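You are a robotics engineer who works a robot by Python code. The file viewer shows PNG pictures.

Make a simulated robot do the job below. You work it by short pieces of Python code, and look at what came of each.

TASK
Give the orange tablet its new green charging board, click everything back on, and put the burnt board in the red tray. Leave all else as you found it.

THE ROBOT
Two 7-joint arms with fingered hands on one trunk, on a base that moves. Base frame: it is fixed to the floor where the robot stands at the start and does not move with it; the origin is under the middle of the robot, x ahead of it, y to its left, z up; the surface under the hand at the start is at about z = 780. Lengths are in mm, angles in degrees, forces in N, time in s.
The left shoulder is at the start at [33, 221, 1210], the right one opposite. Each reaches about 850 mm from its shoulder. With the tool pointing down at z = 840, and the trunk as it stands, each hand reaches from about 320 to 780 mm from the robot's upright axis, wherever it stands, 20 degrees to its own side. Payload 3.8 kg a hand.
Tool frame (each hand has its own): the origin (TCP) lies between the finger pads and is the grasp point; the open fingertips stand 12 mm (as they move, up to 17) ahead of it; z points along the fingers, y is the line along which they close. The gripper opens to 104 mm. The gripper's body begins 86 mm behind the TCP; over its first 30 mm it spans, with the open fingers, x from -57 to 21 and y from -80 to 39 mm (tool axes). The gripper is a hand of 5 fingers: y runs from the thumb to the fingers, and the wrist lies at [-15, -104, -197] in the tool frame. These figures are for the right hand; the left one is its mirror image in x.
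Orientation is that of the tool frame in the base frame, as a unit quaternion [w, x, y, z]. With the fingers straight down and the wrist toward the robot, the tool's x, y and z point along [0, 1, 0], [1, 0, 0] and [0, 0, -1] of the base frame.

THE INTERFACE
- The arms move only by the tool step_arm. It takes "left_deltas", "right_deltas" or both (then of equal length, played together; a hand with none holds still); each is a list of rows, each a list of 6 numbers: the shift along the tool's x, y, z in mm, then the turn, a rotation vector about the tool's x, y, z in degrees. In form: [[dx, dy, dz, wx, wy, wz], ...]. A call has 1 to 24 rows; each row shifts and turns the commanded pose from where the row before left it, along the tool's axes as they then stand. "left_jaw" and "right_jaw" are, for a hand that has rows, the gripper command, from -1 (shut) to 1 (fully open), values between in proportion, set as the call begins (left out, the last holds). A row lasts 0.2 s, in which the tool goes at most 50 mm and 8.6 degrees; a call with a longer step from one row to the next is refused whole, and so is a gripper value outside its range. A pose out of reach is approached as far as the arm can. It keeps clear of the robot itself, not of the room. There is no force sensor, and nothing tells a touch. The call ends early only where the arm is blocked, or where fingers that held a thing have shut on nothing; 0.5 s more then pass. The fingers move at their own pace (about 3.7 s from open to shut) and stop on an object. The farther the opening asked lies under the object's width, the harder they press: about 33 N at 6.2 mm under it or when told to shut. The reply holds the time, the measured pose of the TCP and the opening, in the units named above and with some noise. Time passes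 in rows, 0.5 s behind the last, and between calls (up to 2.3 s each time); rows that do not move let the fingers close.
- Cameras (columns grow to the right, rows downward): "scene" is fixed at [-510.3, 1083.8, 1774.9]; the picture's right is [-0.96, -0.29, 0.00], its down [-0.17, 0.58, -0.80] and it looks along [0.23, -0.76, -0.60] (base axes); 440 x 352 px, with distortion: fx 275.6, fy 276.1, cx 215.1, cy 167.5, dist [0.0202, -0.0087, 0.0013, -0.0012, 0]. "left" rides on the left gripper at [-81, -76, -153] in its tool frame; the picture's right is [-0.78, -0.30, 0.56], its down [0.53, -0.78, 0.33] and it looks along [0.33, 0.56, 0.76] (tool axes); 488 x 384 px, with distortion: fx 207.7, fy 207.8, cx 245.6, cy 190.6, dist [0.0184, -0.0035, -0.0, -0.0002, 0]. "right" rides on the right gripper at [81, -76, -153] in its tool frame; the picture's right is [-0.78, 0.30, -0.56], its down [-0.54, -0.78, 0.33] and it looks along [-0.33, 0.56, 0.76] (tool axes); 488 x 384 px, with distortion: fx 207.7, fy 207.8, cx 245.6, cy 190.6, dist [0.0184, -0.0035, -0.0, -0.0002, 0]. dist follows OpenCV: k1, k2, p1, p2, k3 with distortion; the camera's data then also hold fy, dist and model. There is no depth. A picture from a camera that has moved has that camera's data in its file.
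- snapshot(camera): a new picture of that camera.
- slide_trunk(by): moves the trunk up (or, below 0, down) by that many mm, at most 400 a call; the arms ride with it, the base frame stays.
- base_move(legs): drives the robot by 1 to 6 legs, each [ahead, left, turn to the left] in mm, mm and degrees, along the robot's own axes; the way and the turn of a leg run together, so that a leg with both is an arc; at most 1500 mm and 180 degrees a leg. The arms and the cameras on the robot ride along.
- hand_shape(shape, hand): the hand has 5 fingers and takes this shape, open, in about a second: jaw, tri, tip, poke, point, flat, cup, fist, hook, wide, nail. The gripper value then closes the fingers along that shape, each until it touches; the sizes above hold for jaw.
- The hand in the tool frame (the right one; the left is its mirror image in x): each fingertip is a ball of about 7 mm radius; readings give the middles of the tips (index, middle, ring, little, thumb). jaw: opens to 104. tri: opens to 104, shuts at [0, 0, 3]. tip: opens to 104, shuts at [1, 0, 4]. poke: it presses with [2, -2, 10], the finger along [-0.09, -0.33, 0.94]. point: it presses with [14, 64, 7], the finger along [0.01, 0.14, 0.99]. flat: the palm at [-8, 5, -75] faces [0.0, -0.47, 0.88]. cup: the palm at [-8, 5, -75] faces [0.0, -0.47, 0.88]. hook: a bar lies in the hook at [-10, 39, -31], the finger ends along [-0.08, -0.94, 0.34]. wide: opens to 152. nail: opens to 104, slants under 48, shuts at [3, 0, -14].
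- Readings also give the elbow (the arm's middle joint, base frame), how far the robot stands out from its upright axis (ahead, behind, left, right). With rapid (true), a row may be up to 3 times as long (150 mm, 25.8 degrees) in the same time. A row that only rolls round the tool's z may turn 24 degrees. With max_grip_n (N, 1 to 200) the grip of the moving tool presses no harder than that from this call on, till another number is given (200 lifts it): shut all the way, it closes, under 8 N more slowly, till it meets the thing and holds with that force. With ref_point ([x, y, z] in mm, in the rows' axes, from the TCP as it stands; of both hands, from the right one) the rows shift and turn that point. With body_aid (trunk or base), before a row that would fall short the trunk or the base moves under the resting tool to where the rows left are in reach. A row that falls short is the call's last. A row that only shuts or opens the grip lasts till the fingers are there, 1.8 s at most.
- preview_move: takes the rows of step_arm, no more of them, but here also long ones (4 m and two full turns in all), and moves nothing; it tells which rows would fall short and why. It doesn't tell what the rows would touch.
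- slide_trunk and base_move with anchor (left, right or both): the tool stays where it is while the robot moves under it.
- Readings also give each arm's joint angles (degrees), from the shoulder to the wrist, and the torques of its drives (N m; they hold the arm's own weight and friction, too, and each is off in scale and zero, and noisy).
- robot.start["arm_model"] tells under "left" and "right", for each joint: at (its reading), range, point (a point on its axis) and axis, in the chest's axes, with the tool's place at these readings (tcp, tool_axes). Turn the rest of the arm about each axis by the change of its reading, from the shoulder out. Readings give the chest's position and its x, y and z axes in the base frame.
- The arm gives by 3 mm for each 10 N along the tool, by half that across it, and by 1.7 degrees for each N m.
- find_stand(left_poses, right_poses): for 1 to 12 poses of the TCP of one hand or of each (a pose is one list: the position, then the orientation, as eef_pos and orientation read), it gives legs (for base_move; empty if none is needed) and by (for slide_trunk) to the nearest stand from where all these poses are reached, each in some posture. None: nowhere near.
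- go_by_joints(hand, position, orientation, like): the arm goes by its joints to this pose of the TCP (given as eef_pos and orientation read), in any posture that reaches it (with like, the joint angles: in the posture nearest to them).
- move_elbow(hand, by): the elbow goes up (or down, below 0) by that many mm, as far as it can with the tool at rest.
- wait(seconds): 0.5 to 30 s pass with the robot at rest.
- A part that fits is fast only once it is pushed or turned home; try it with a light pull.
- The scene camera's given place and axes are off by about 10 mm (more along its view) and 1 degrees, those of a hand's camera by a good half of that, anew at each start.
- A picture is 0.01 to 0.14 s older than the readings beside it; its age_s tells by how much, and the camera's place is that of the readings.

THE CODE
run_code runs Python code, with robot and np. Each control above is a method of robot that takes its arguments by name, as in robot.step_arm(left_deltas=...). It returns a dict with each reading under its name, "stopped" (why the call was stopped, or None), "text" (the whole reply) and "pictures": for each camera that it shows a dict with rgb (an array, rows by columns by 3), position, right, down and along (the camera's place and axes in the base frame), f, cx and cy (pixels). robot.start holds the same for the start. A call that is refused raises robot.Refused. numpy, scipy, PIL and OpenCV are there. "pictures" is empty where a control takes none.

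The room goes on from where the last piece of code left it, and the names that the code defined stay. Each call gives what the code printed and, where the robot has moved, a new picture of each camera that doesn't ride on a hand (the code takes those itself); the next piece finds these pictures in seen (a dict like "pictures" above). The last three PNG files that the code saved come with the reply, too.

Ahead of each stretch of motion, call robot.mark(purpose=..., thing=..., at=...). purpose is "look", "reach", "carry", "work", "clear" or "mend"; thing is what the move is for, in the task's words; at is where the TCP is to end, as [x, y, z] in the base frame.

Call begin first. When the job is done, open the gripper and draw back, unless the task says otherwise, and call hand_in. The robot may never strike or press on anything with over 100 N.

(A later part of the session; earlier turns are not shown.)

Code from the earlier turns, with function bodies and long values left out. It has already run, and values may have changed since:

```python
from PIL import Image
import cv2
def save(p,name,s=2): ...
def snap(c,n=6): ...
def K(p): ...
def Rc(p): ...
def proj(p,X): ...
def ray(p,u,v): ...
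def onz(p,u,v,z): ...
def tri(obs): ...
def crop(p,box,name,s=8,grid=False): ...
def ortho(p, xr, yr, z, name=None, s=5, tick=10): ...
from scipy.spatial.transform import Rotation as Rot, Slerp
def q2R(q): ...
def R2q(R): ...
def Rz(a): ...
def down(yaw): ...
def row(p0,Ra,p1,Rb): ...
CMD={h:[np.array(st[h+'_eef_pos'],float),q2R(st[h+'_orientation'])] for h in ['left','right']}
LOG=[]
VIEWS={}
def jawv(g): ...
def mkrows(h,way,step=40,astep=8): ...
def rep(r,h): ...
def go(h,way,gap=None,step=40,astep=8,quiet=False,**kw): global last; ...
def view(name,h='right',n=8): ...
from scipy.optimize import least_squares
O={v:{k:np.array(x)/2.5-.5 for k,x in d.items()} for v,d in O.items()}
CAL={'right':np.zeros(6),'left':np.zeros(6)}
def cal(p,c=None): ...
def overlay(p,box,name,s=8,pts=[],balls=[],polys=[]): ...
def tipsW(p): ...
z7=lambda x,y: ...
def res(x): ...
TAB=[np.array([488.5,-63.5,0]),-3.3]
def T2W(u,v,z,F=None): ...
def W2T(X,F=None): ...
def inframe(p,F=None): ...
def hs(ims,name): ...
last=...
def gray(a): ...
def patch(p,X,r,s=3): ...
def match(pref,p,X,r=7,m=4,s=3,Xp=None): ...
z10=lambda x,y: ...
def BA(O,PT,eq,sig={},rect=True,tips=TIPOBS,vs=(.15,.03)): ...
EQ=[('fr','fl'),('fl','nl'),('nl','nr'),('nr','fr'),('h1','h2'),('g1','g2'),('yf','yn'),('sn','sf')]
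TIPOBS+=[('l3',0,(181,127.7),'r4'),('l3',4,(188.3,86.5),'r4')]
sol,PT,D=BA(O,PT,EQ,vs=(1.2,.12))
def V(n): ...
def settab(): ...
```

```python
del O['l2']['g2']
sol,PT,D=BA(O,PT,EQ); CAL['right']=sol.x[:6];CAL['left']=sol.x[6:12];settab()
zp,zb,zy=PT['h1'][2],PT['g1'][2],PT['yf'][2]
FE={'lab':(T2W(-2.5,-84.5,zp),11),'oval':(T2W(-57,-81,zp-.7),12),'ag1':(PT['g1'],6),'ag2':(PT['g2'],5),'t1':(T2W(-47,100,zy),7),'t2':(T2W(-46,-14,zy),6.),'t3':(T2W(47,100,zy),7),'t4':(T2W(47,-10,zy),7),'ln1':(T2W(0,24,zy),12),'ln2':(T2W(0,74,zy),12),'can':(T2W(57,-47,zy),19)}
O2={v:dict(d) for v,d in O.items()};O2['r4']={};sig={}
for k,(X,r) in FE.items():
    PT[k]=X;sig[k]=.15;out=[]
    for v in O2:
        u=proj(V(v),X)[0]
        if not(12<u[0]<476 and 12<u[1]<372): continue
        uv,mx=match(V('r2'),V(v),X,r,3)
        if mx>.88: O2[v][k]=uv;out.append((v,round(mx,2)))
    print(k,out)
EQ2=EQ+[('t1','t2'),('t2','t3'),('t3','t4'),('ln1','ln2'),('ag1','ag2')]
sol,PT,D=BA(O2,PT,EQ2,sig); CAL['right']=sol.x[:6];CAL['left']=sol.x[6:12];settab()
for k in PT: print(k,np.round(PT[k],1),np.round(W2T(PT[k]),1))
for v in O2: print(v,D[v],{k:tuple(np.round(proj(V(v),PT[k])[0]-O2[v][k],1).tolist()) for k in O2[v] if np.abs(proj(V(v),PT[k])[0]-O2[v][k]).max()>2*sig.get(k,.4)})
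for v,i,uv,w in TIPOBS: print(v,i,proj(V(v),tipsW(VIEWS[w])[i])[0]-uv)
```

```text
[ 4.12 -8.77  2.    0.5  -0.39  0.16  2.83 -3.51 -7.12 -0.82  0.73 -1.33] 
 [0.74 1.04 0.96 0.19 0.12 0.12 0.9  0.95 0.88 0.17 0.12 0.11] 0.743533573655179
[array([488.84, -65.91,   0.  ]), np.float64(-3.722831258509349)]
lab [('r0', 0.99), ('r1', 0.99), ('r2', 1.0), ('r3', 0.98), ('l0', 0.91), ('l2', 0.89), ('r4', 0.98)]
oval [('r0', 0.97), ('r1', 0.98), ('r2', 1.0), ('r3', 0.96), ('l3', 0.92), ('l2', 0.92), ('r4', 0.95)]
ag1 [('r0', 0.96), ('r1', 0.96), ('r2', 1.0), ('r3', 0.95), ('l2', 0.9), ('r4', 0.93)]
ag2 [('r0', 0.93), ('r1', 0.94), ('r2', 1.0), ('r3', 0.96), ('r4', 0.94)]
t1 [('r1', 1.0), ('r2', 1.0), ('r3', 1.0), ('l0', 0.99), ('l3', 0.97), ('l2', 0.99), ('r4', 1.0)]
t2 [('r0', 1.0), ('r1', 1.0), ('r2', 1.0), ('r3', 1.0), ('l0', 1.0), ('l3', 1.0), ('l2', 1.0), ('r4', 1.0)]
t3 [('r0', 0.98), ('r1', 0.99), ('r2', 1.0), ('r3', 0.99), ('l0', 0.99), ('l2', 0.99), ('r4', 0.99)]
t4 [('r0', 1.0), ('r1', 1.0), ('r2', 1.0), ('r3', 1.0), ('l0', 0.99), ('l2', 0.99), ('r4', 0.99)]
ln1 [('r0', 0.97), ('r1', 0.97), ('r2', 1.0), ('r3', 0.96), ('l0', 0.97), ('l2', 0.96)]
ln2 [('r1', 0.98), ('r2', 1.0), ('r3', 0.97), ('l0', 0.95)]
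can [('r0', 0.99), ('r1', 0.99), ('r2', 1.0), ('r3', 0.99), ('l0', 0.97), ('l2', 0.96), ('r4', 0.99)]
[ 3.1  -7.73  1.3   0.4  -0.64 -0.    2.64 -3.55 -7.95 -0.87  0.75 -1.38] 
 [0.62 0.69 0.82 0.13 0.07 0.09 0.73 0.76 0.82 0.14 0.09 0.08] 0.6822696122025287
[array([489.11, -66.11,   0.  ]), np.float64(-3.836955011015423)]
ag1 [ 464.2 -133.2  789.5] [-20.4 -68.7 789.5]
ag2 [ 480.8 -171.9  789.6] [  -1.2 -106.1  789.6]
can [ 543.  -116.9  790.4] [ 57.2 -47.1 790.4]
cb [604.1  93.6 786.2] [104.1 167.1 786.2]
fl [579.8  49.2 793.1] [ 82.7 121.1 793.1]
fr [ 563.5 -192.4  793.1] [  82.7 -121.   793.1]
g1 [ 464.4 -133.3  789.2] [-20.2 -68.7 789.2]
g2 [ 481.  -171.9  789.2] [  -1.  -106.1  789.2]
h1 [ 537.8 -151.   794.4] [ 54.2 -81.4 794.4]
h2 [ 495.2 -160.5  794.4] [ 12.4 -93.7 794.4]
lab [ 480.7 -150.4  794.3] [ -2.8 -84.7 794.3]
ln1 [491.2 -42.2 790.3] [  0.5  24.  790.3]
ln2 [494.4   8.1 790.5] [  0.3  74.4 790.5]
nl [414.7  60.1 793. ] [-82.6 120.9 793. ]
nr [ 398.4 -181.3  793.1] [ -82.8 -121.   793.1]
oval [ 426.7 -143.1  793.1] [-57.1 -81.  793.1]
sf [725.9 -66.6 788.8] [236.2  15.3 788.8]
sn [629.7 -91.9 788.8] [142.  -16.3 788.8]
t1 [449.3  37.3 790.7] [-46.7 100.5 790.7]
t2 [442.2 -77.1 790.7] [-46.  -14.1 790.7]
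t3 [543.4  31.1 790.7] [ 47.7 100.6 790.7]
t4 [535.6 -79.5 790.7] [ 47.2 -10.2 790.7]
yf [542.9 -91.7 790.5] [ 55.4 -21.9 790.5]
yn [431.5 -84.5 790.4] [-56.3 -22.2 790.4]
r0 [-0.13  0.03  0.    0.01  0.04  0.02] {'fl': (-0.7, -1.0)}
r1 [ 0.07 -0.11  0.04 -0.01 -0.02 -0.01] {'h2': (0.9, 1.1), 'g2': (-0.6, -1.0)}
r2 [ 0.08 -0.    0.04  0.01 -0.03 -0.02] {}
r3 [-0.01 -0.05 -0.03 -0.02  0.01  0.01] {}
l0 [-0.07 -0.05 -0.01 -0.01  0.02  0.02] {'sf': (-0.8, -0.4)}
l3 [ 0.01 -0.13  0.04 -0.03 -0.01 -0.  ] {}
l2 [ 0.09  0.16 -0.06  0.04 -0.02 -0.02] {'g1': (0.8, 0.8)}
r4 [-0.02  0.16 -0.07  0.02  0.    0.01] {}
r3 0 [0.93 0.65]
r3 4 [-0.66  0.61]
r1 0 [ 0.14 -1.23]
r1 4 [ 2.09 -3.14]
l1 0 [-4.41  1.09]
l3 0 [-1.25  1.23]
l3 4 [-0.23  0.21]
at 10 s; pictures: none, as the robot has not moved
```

```python
def jac(r,h):
    m=robot.start['arm_model'][h]; q=np.array(r[h+'_joint angles'])-m['at']
    R=np.eye(3);t=np.zeros(3);A=[];Pn=[]
    for i in range(7):
        a=np.array(m['axis'][i]);p=np.array(m['point'][i]);A.append(R@a);Pn.append(R@p+t)
        Ri=Rot.from_rotvec(a*q[i],degrees=True).as_matrix(); t=R@(p-Ri@p)+t;R=R@Ri
    tcp=R@np.array(m['tcp'])+t; Cx=np.array(r['chest axes']).T
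    return np.array([Cx@np.cross(a,tcp-p)/1000 for a,p in zip(A,Pn)])
TSIG=np.array([.7,.7,.5,.5,.1,.1,.06])
def force(r,r0,h):
    J=jac(r,h);dt=np.array(r[h+'_joint torques'])-r0[h+'_joint torques']
    F=-np.linalg.lstsq(J/TSIG[:,None],dt/TSIG,rcond=None)[0]; j=J[:,2]/TSIG
    return np.round(F,1),round(float(-j@(dt/TSIG)/(j@j)),1)
MOUNT={'right':np.array([81.4,-76.4,-152.8]),'left':np.array([-80.7,-75.9,-152.6])}
def orth(M):
    U,_,Vt=np.linalg.svd(M);return U@Vt
MR={h:orth(np.mean([Rc(p)@p['R'] for p in VIEWS.values() if p['hand']==h],0)) for h in MOUNT}
def vtcp(p,h=None):
    h=h or p['hand'];R=orth(Rc(p)).T@MR[h]; return p['position']-R@MOUNT[h],R
def yawof(R): return np.degrees(np.arctan2(R[1,1],R[0,1]))
def now(h): return vtcp(robot.snapshot(camera=h)['pictures'][h],h)
Lfree=last
print(now('left')[0],now('right')[0])
robot.mark(purpose='work',thing='orange tablet (hold it down)',at=[462,-12,798])
go('left',[([462,-12,804],None,11),([462,-12,797],None,2.5),([462,-12,797],None)])
print(now('left')[0],force(last,Lfree,'left'),last['left_fingertips'][0])
view('l4','left');view('r5')
overlay(V('r5'),(190,90,290,190),'a.png',8)
# knuckle geometry of the right nail pinch
t,R=vtcp(VIEWS['r4'])
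for nm,a,b in [('thumb knuckle (near side)',(187,65.5),(229.5,300)),('thumb nail corner',(195,90),(227.5,270)),('thumb ball',(188.3,86.5),(238,271)),('index ball',(181,127.7),(258.8,205.2)),('index knuckle',(176.5,135),(263,184.5))]:
    X,e=tri([(V('l3'),*a),(V('r4'),*b)]);print(nm,R.T@(X-t),e)
```

```text
[462.88 -10.19 825.14] [ 503.6  -148.64  865.61]
left t 11.2 pos [463.5, -11.3, 799.0] err [1.5 0.7 2. ] rot [-0.1 -0.  -0.1] gap 0.0 tq [11.77, -1.06, 2.26, 6.18, -0.01, 0.42, -0.13] 
[464.8  -12.55 799.42] (array([-0.9, -0.6,  3.6]), 3.8) [-1.9, -0.8, 2.8]
thumb knuckle (near side) [  6.08 -52.52 -24.14] [0.32, 0.32]
thumb nail corner [  4.73 -31.76  -6.82] [0.47, 0.47]
thumb ball [  1.25 -31.45 -14.98] [0.41, 0.41]
index ball [  1.26  28.39 -15.47] [0.39, 0.39]
index knuckle [  7.5   45.22 -22.77] [0.13, 0.13]
at 11 s; pictures: scene, a.png
```

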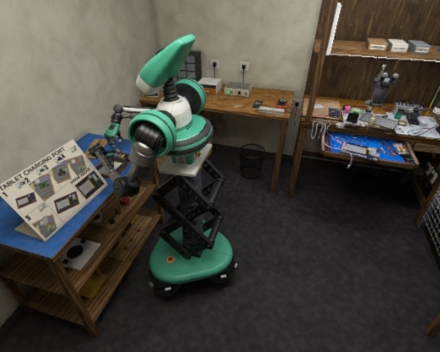

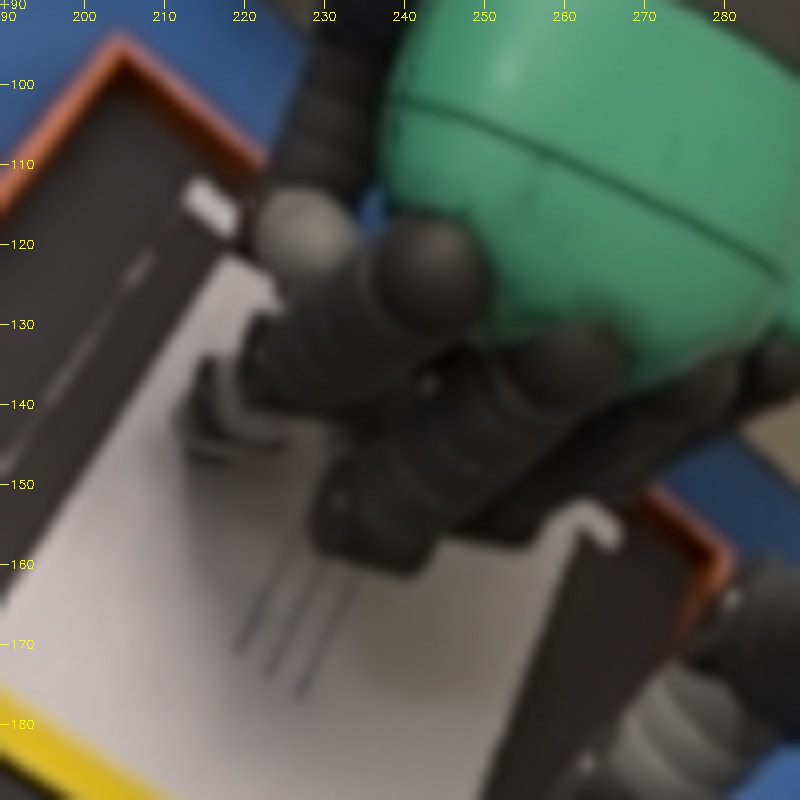

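```python
def go2(wl,wr,gap=None,lgap=None,**kw):
    global last
    rl,el=mkrows('left',wl);rr,er=mkrows('right',wr);n=max(len(rl),len(rr))
    rl+=[[0]*6]*(n-len(rl));rr+=[[0]*6]*(n-len(rr))
    if gap is not None: kw['right_jaw']=jawv(gap)
    if lgap is not None: kw['left_jaw']=jawv(lgap)
    r=robot.step_arm(left_deltas=rl,right_deltas=rr,**kw);CMD['left']=el;CMD['right']=er;last=r;LOG.append({k:v for k,v in r.items() if k!='pictures'})
    rep(r,'left');rep(r,'right');return r
YG=90+TAB[1]
robot.mark(purpose='reach',thing='cover plate of the tablet',at=T2W(29,-83.6,785.3).tolist())
tg=T2W(29,-83.6,800)+[1.4,.6,0]
go2([([462,-12,794.5],None,1)],[(tg,down(YG),20),(tg,None)],gap=43)
t,R=now('right');print(W2T(t),yawof(R),force(last,Lfree,'left'),last['right_fingertips'])
view('r6');view('l6','left');Rfree=last
overlay(V('r6'),(170,160,310,300),'a.png',8,pts=[PT['h1'],PT['h2'],PT['g1']])
overlay(V('l6'),(200,70,330,180),'b.png',8,pts=[PT['h1'],PT['h2'],PT['g1']])
hs([ortho(inframe(V(n)),(-90,90),(-130,-40),794.4,None,5.5) for n in ['r5','r6','l4']],'c.png')
```

```text
left t 12.6 pos [463.3, -10.9, 799.2] err [1.3 1.1 4.7] rot [-0.2 -0.2 -0.1] gap 0.0 tq [8.9, -0.3, 0.92, 4.55, 0.11, 0.19, -0.05] 
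right t 12.6 pos [514.0, -150.3, 798.5] err [ 0.1  0.6 -1.5] rot [ 0.1  0.1 -0.1] gap 43.1 tq [13.67, 2.87, 7.81, 4.47, 0.68, 0.31, 0.05] 
[ 29.59 -83.33 799.5 ] 85.97220127140356 (array([-0.3,  1.6,  8.7]), 6.9) [[2.1, 28.9, -13.4], [-8.5, -4.1, -46.4], [-24.3, -7.3, -54.2], [-36.3, -9.2, -61.1], [0.8, -29.4, -14.8]]
at 13 s; pictures: scene, a.png, b.png, c.png
```

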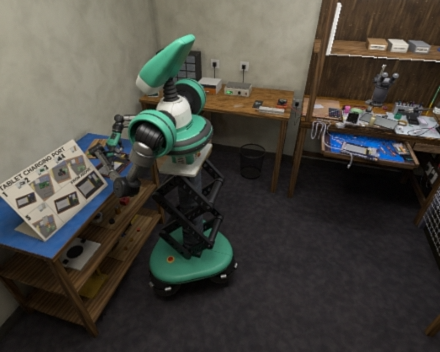

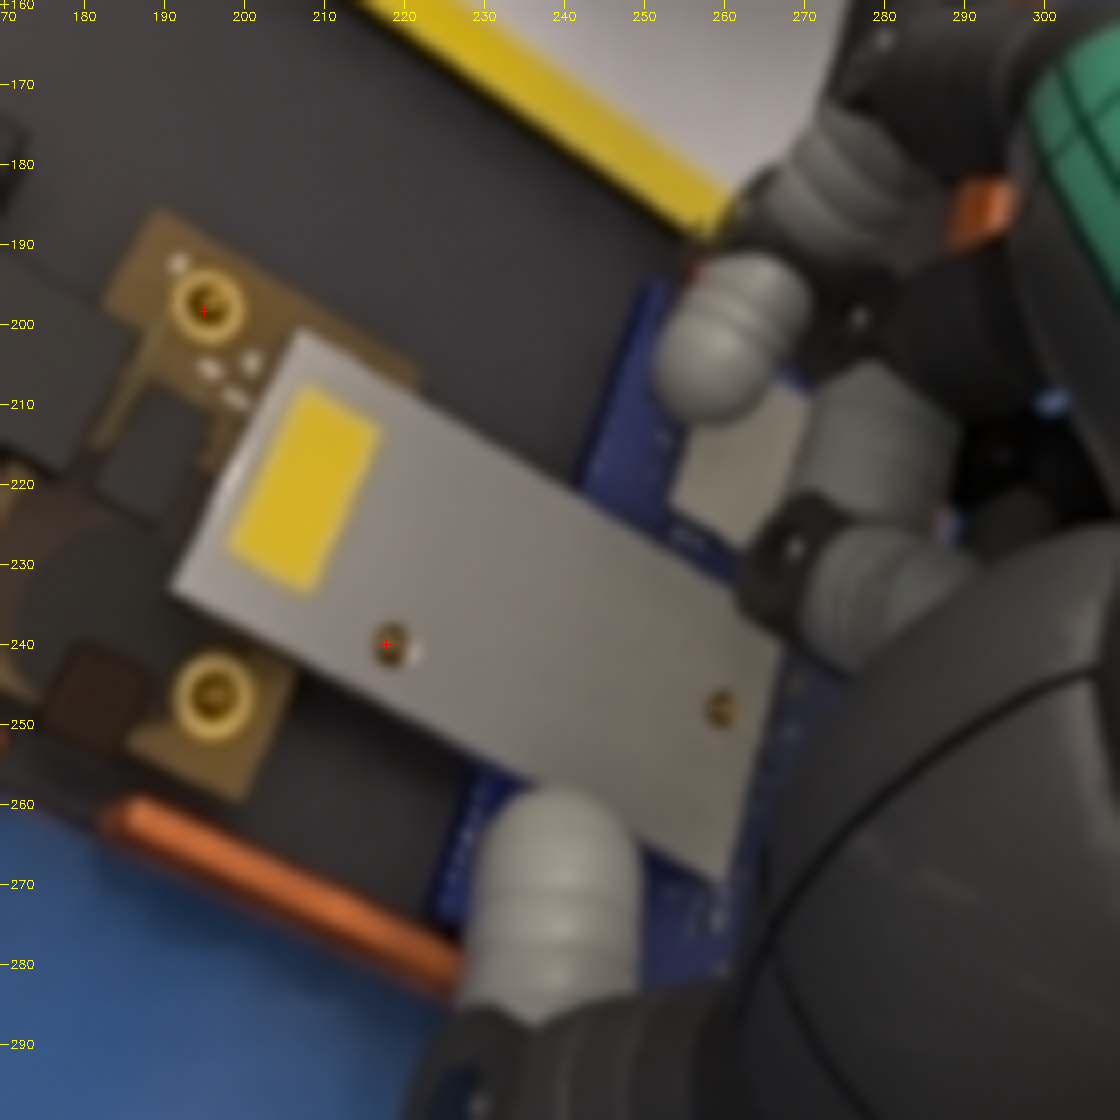

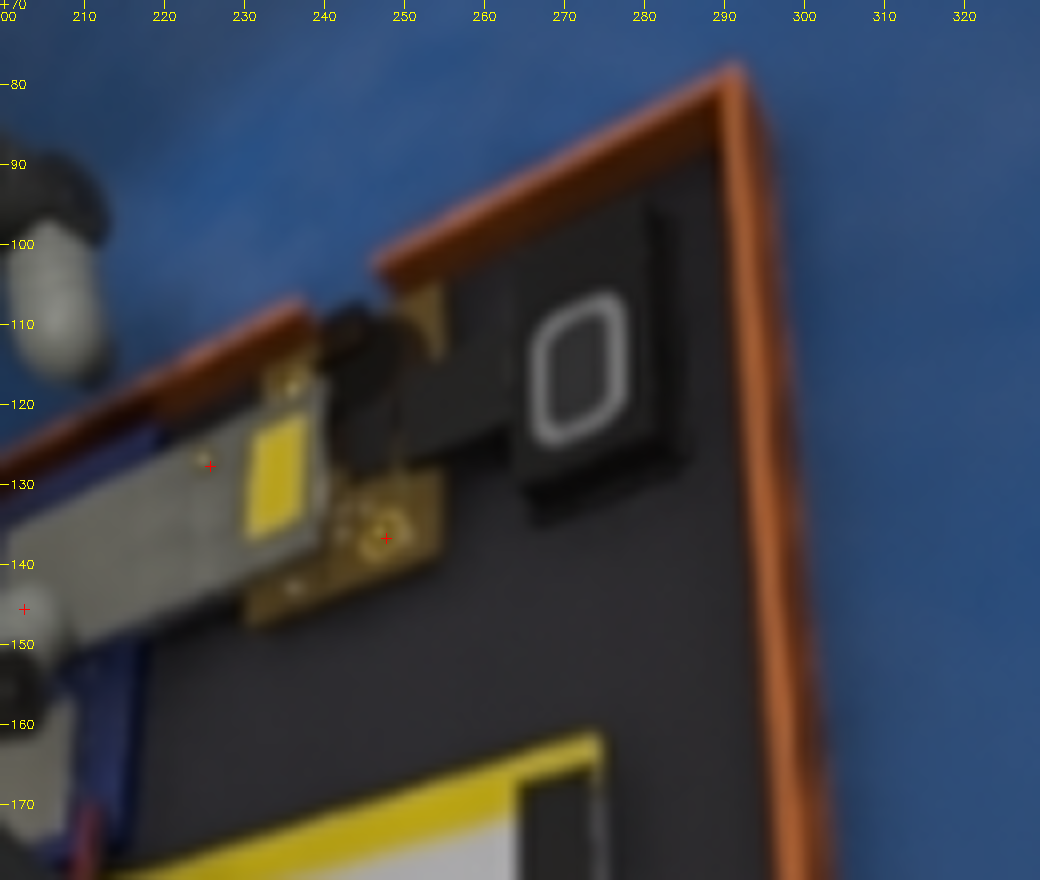

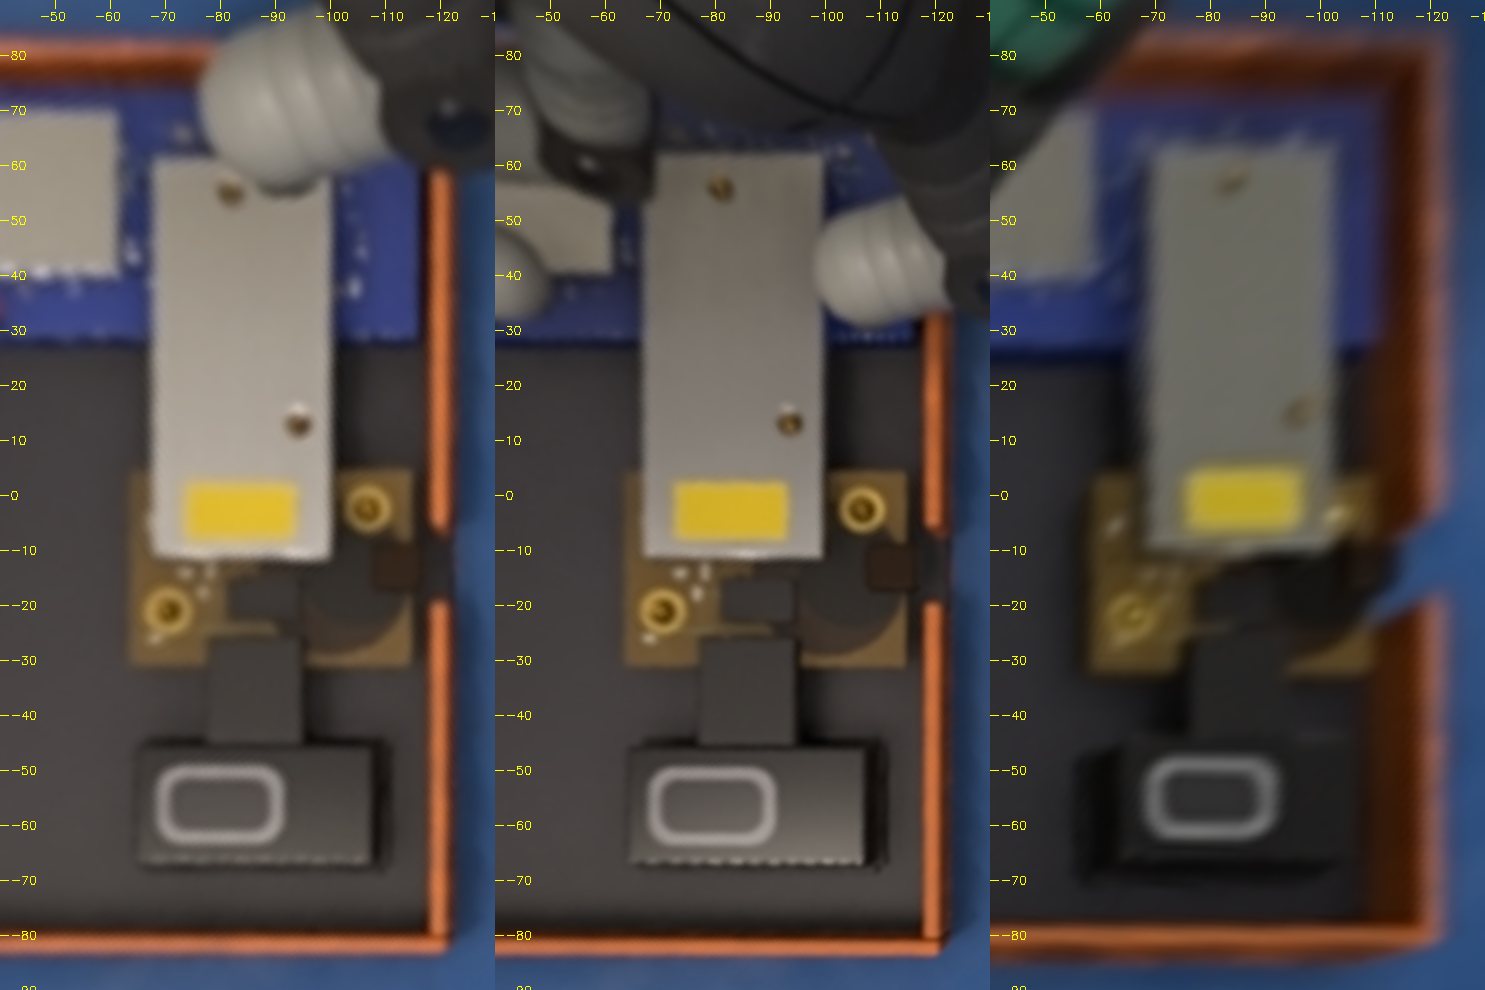

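```python
def rel(du=0,dv=0,dz=0,h='right'): return CMD[h][0]+Rz(TAB[1])@np.array([du,dv,dz],float)
def stat(ref=None):
    t,R=now('right');print('  T',W2T(t),'yaw',round(yawof(R)-TAB[1],2),'F',force(last,ref or Rfree,'right'),'tips',last['right_fingertips'][0],last['right_fingertips'][4])
def both(n,rb=(170,160,310,300),lb=(160,70,290,200),name='a.png',**kw):
    view('r'+n);view('l'+n,'left')
    a=overlay(V('r'+n),rb,None,6,**kw);b=overlay(V('l'+n),lb,None,6,**kw);H=max(len(a),len(b))
    hs([np.pad(i,((0,H-len(i)),(0,0),(0,0))) for i in (a,b)],name)
tg=rel(0,0,-14.2)
go('right',[(tg,None,4),(tg,None)]);stat();both('7',name='a.png')
Rfree=last
go('right',[(tg,None)]*3,gap=20,max_grip_n=10);stat();both('8',name='b.png')
```

```text
right t 13.8 pos [513.7, -149.2, 786.8] err [-0.2  1.7  1. ] rot [ 0.   0.  -0.2] gap 43.1 tq [13.9, 1.81, 7.52, 4.27, 0.73, 0.3, 0.02] 
  T [ 29.22 -82.04 786.64] yaw 89.73 F (array([-0. , -0.7,  0.6]), -0.1) tips [2.1, 28.9, -13.4] [0.8, -29.4, -14.8]
right t 16.1 pos [513.5, -149.1, 787.1] err [-0.4  1.8  1.3] rot [ 0.1 -0.  -0.1] gap 20.6 tq [14.1, 2.48, 7.29, 4.24, 0.68, 0.27, 0.03] 
  T [ 29.01 -81.96 786.98] yaw 89.74 F (array([ 0.1,  0.5, -0.2]), 0.3) tips [3.2, 17.0, -14.1] [1.8, -17.9, -14.7]
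at 16 s; pictures: scene, a.png, b.png
```

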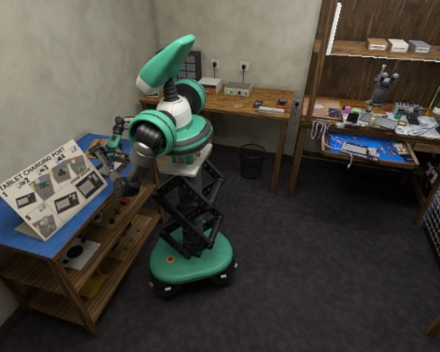

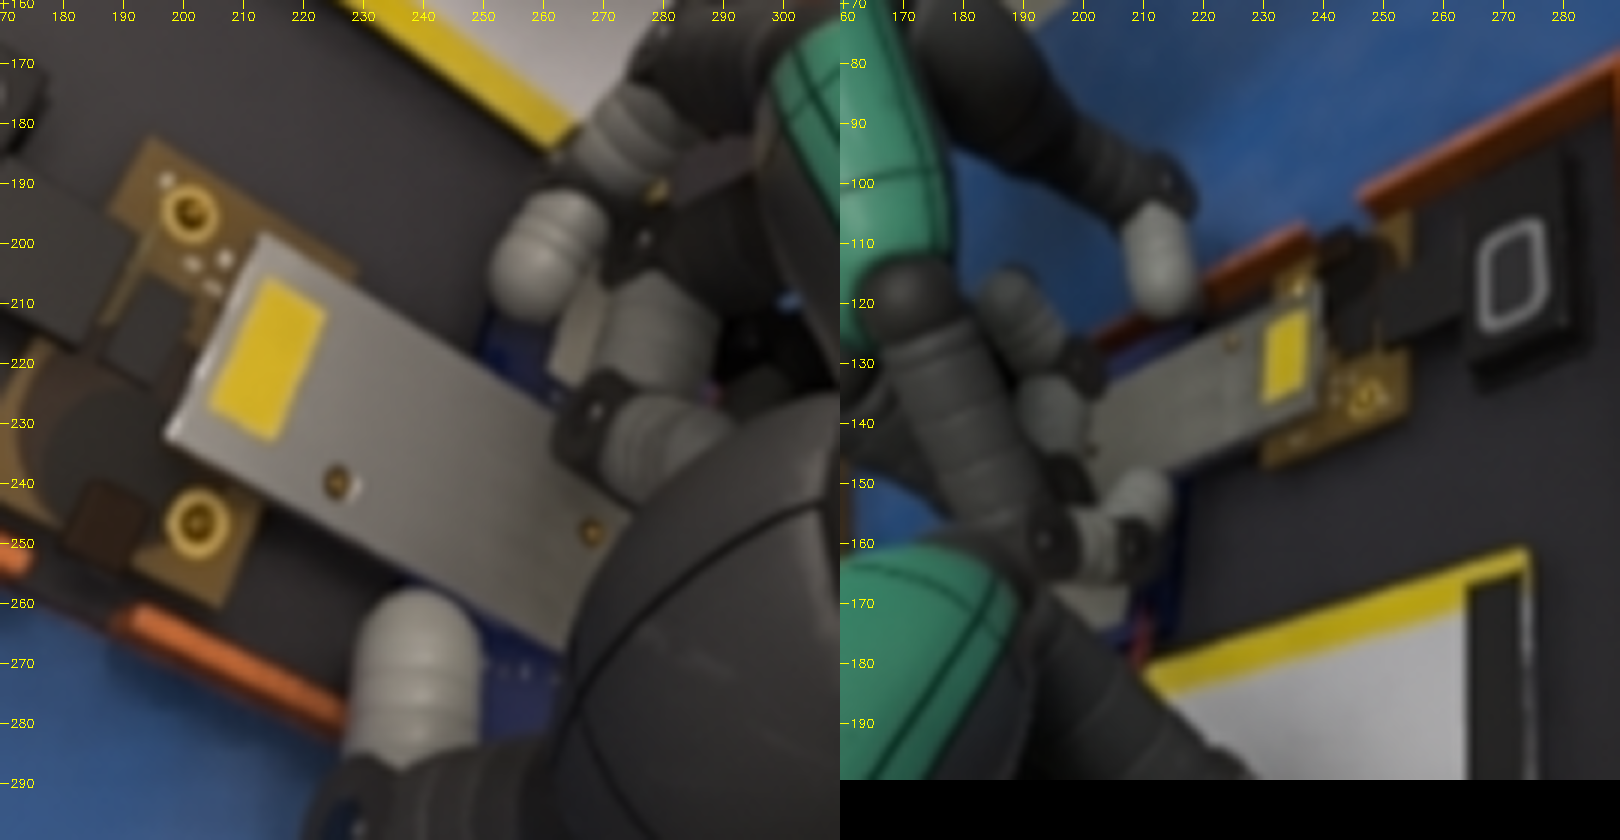

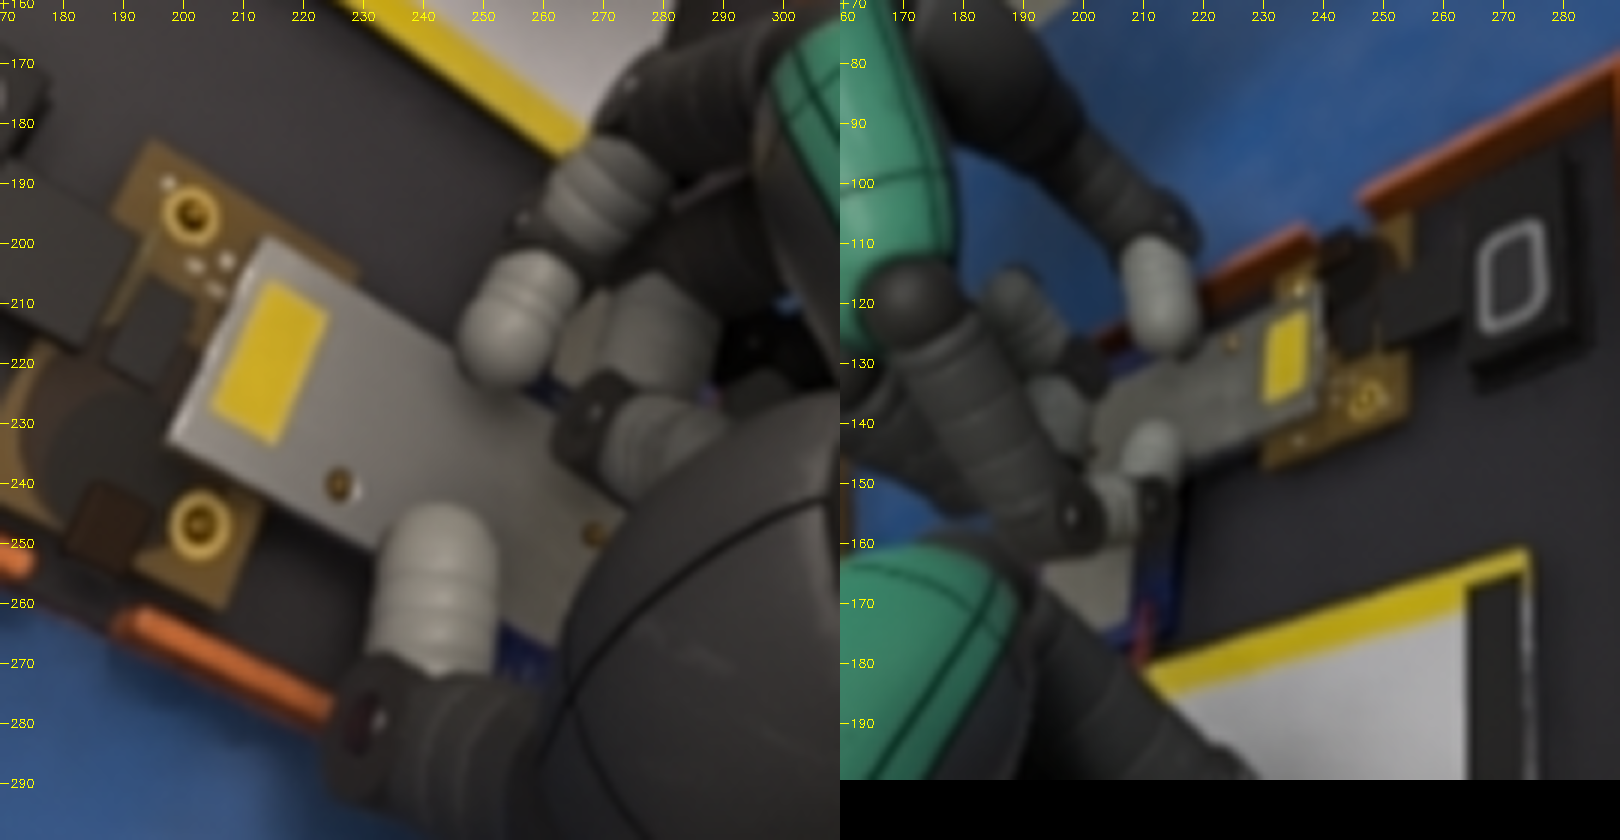

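```python
def gam(p,g=.55):
    q=dict(p);q['rgb']=(255*(p['rgb']/255.)**g).astype(np.uint8);return q
def toolview(p,t,R,x):
    # picture up = -tool z, left = +tool y, on plane tool x = x
    M=np.array([-R[:,2],R[:,1],R[:,0]]);q=dict(p);q['position']=M@(p['position']-t)
    for k in ['right','down','along']: q[k]=M@p[k]
    return q
ims=[]
for l,r_,b in [('l3','r4',(172,62,204,102)),('l6','r6',(191,86,223,126)),('r4','r4',(218,250,250,290)),('l2','r4',(302,48,334,88))]:
    t,R=vtcp(VIEWS[r_]);c=VIEWS[r_]['tips'][4]
    pts=[t+R@(c+[dx,3,8.5]) for dx in (-4,4)]
    ims.append(overlay(gam(V(l)),b,None,12,pts=pts,balls=[(t+R@c,7)]))
ims2=[overlay(gam(V('r0')),(198,292,230,332),None,12),overlay(gam(V('l0')),(254,280,286,320),None,12),overlay(gam(V('r0')),(240,162,272,202),None,12),overlay(gam(V('l8')),(196,102,228,142),None,12)]
Image.fromarray(np.vstack([np.hstack(ims),np.hstack(ims2)])).save('a.png')
```

```text
at 16 s; pictures: a.png
```

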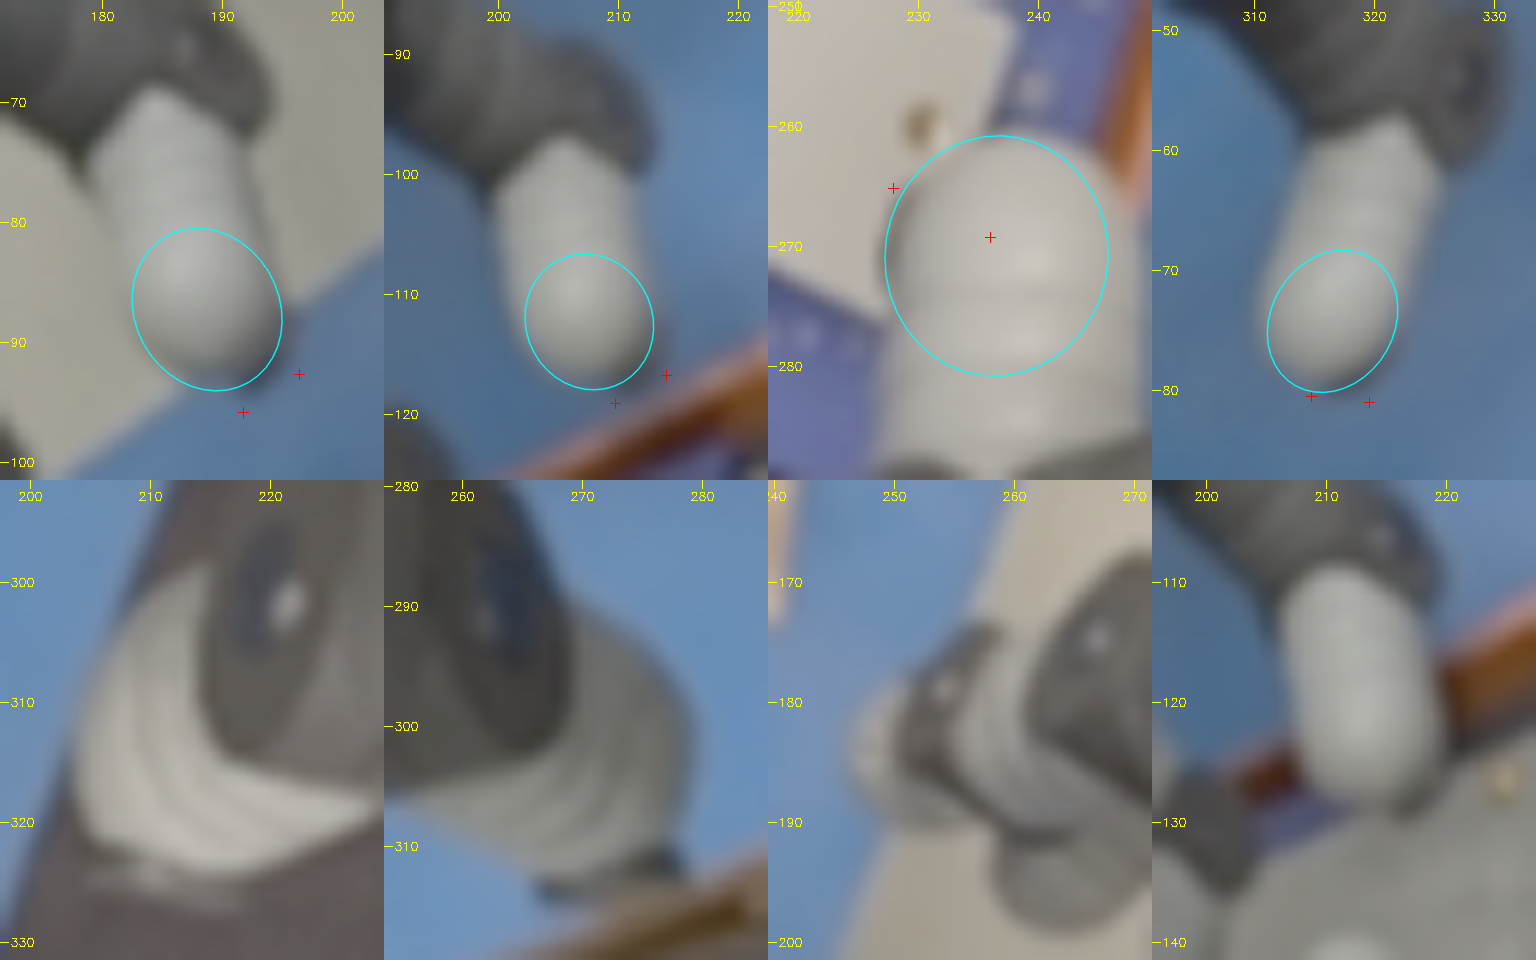

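```python
t0=CMD['right'][0].copy();tg=rel(0,-1,-2.5)
go('right',[(t0,None),(tg,None,1.5),(tg,None)],gap=30);stat()
Rfree=last
go('right',[(tg,None)]*2,gap=8,max_grip_n=10);stat();both('9',name='b.png')
```

```text
right t 17.4 pos [512.9, -151.3, 783.8] err [-0.9  0.6  0.5] rot [ 0.1 -0.  -0.2] gap 30.6 tq [13.98, 2.81, 7.74, 4.54, 0.75, 0.23, -0.01] 
  T [ 28.63 -83.73 785.76] yaw 89.91 F (array([ 0.3,  0.7, -1.1]), -0.2) tips [2.3, 21.6, -13.9] [2.1, -23.6, -14.6]
right t 18.7 pos [512.8, -151.5, 784.1] err [-1.   0.4  0.8] rot [ 0.   0.  -0.2] gap 27.0 tq [13.67, 2.47, 7.23, 4.4, 0.78, 0.16, 0.03] 
  T [ 28.67 -83.87 786.11] yaw 89.9 F (array([ 0.4, -0.5,  0.8]), 0.3) tips [2.2, 20.3, -13.2] [1.5, -20.8, -15.5]
at 19 s; pictures: scene, b.png
```

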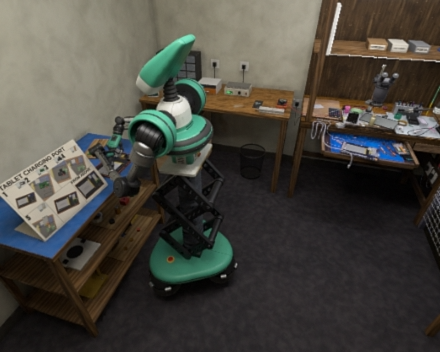

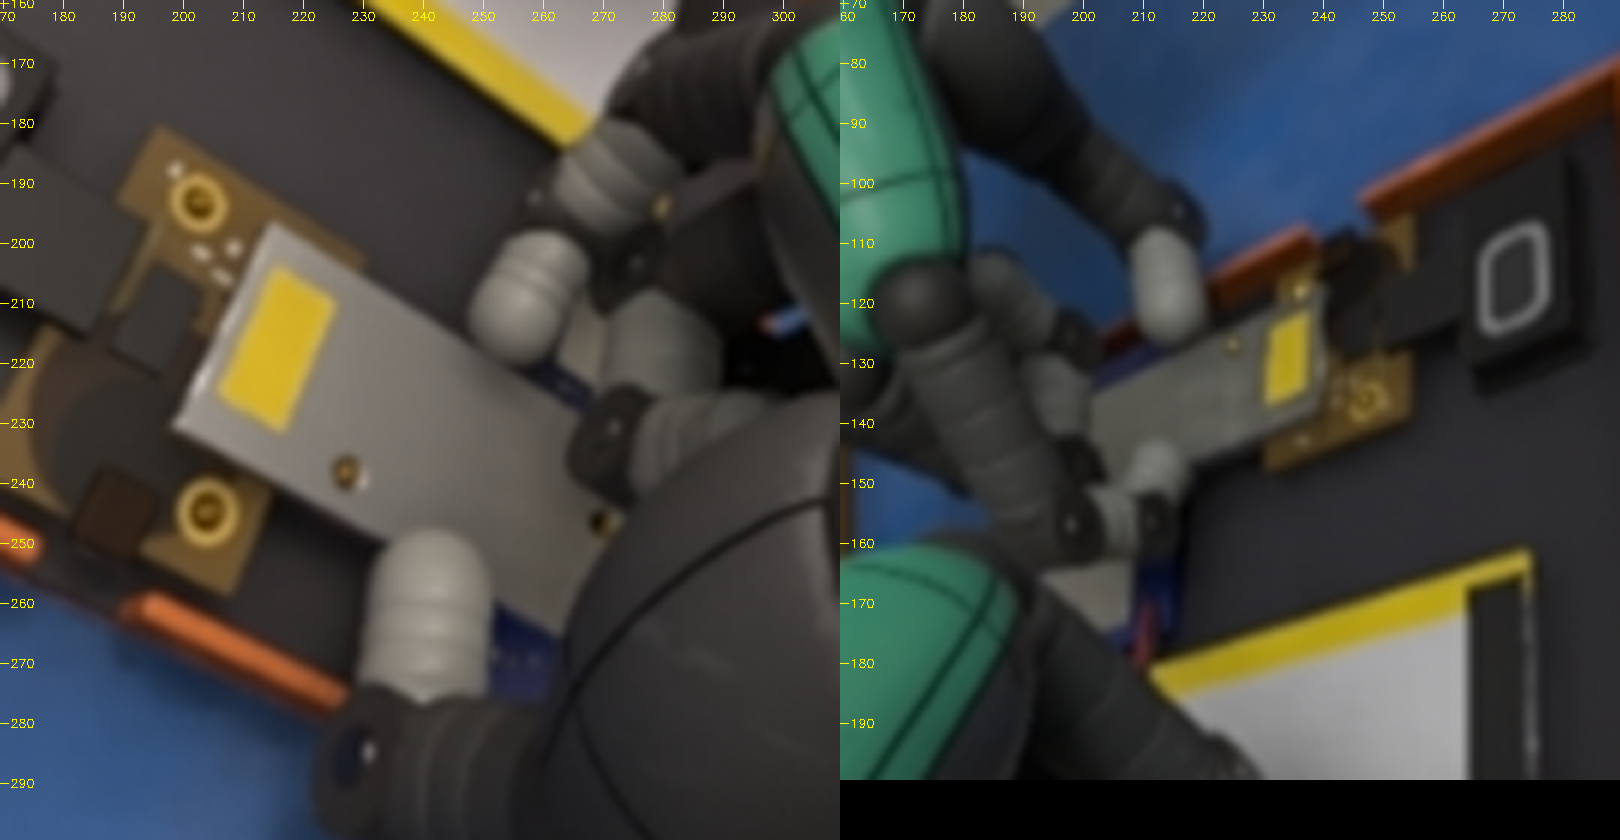

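```python
GR={'plate':[CMD['right'][0].copy(),CMD['right'][1].copy()]}
robot.mark(purpose='work',thing='cover plate (pull it off its pins)',at=rel(0,0,8).tolist())
tg=rel(0,0,8)
go('right',[(tg,None,1.6),(tg,None)],max_grip_n=15);stat();both('10',name='b.png')
```

```text
right t 20.1 pos [512.4, -150.7, 791.0] err [-1.4  1.2 -0.3] rot [ 0.1 -0.  -0.2] gap 26.3 tq [14.27, 2.72, 7.59, 4.64, 0.8, 0.19, -0.06] 
  T [ 28.74 -84.23 792.55] yaw 89.86 F (array([ 0.1, -0.1, -0.2]), -0.2) tips [2.2, 20.3, -13.2] [1.5, -20.8, -15.5]
at 20 s; pictures: scene, b.png
```

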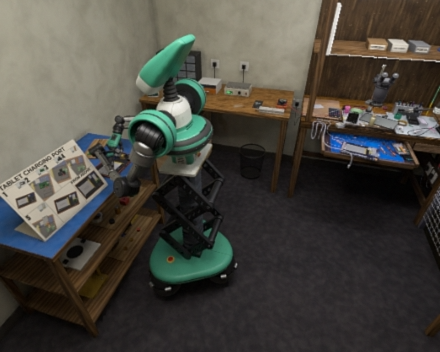

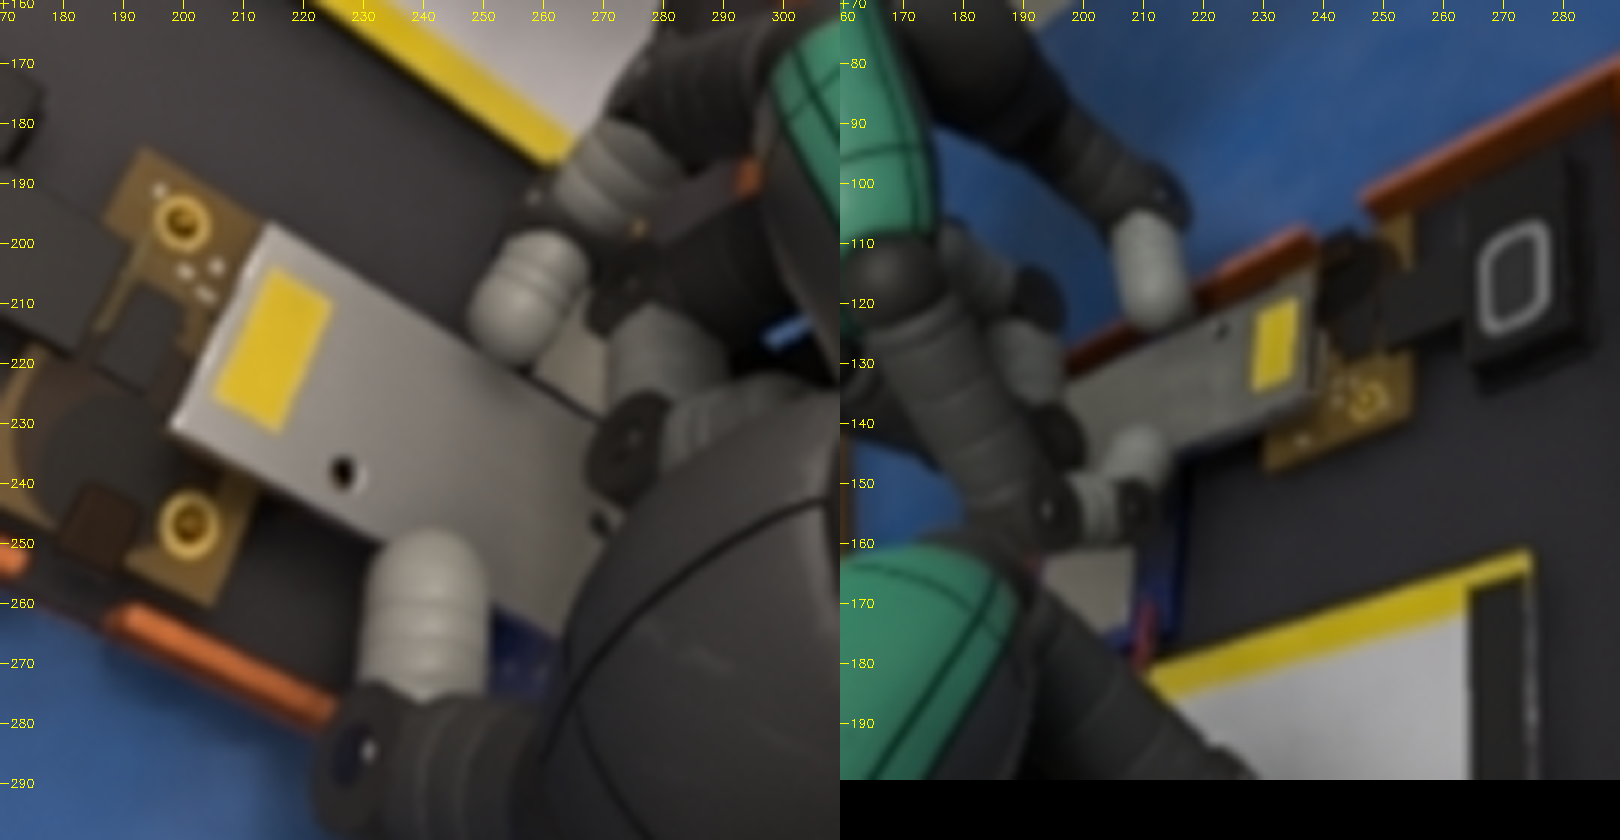

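```python
PARK={'plate':T2W(62,-188,778.5)}
robot.mark(purpose='carry',thing='cover plate (lay it aside)',at=PARK['plate'].tolist())
tg=PARK['plate']+[0,0,9.5]
go('right',[(rel(2,-5,13),None,8),(T2W(57,-173,804),None,25),(tg,None,10),(tg,None)]);stat()
view('r11');view('l11','left');Rfree=last
def sweep(a,b,xr,yr,zs):
    out=[]
    for z in zs:
        I=[]
        for n in (a,b):
            im=ortho(V(n),xr,yr,z,None,1,0).astype(np.float32); g=im[...,0]/(im[...,2]+1)
            g=cv2.GaussianBlur(g,(0,0),1.5)-cv2.GaussianBlur(g,(0,0),7);I.append(g.ravel())
        out.append(np.corrcoef(*I)[0,1])
    return zs[int(np.argmax(out))],round(max(out),2)
zs=np.arange(778,790,.25)
for a,b in [('r0','r6'),('r1','r6'),('r2','l3'),('r6','l3'),('r4','l2'),('r6','l6')]: print(a,b,sweep(a,b,(365,470),(-330,-205),zs))
overlay(V('r11'),(120,80,310,300),'a.png',6);overlay(V('l11'),(160,50,300,200),'b.png',8)
hs([ortho(inframe(V(n)),(-90,90),(-130,-40),792,None,5.5) for n in ['r11','l11']],'c.png')
```

```text
right t 22.6 pos [540.0, -256.8, 788.8] err [1.6 1.  0.8] rot [-0.1 -0.1 -0.1] gap 26.3 tq [14.88, 4.36, 6.8, 3.94, 0.72, 0.1, -0.01] 
  T [  60.14 -188.18  790.04] yaw 89.78 F (array([ 0.6,  0.9, -0.8]), 0.4) tips [2.2, 20.3, -13.2] [1.5, -20.8, -15.5]
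r0 r6 (np.float64(787.0), np.float64(0.14))
r1 r6 (np.float64(778.0), np.float64(-0.04))
r2 l3 (np.float64(789.5), np.float64(0.08))
r6 l3 (np.float64(780.75), np.float64(0.2))
r4 l2 (np.float64(779.25), np.float64(0.0))
r6 l6 (np.float64(780.75), np.float64(0.15))
at 23 s; pictures: scene, a.png, b.png, c.png
```

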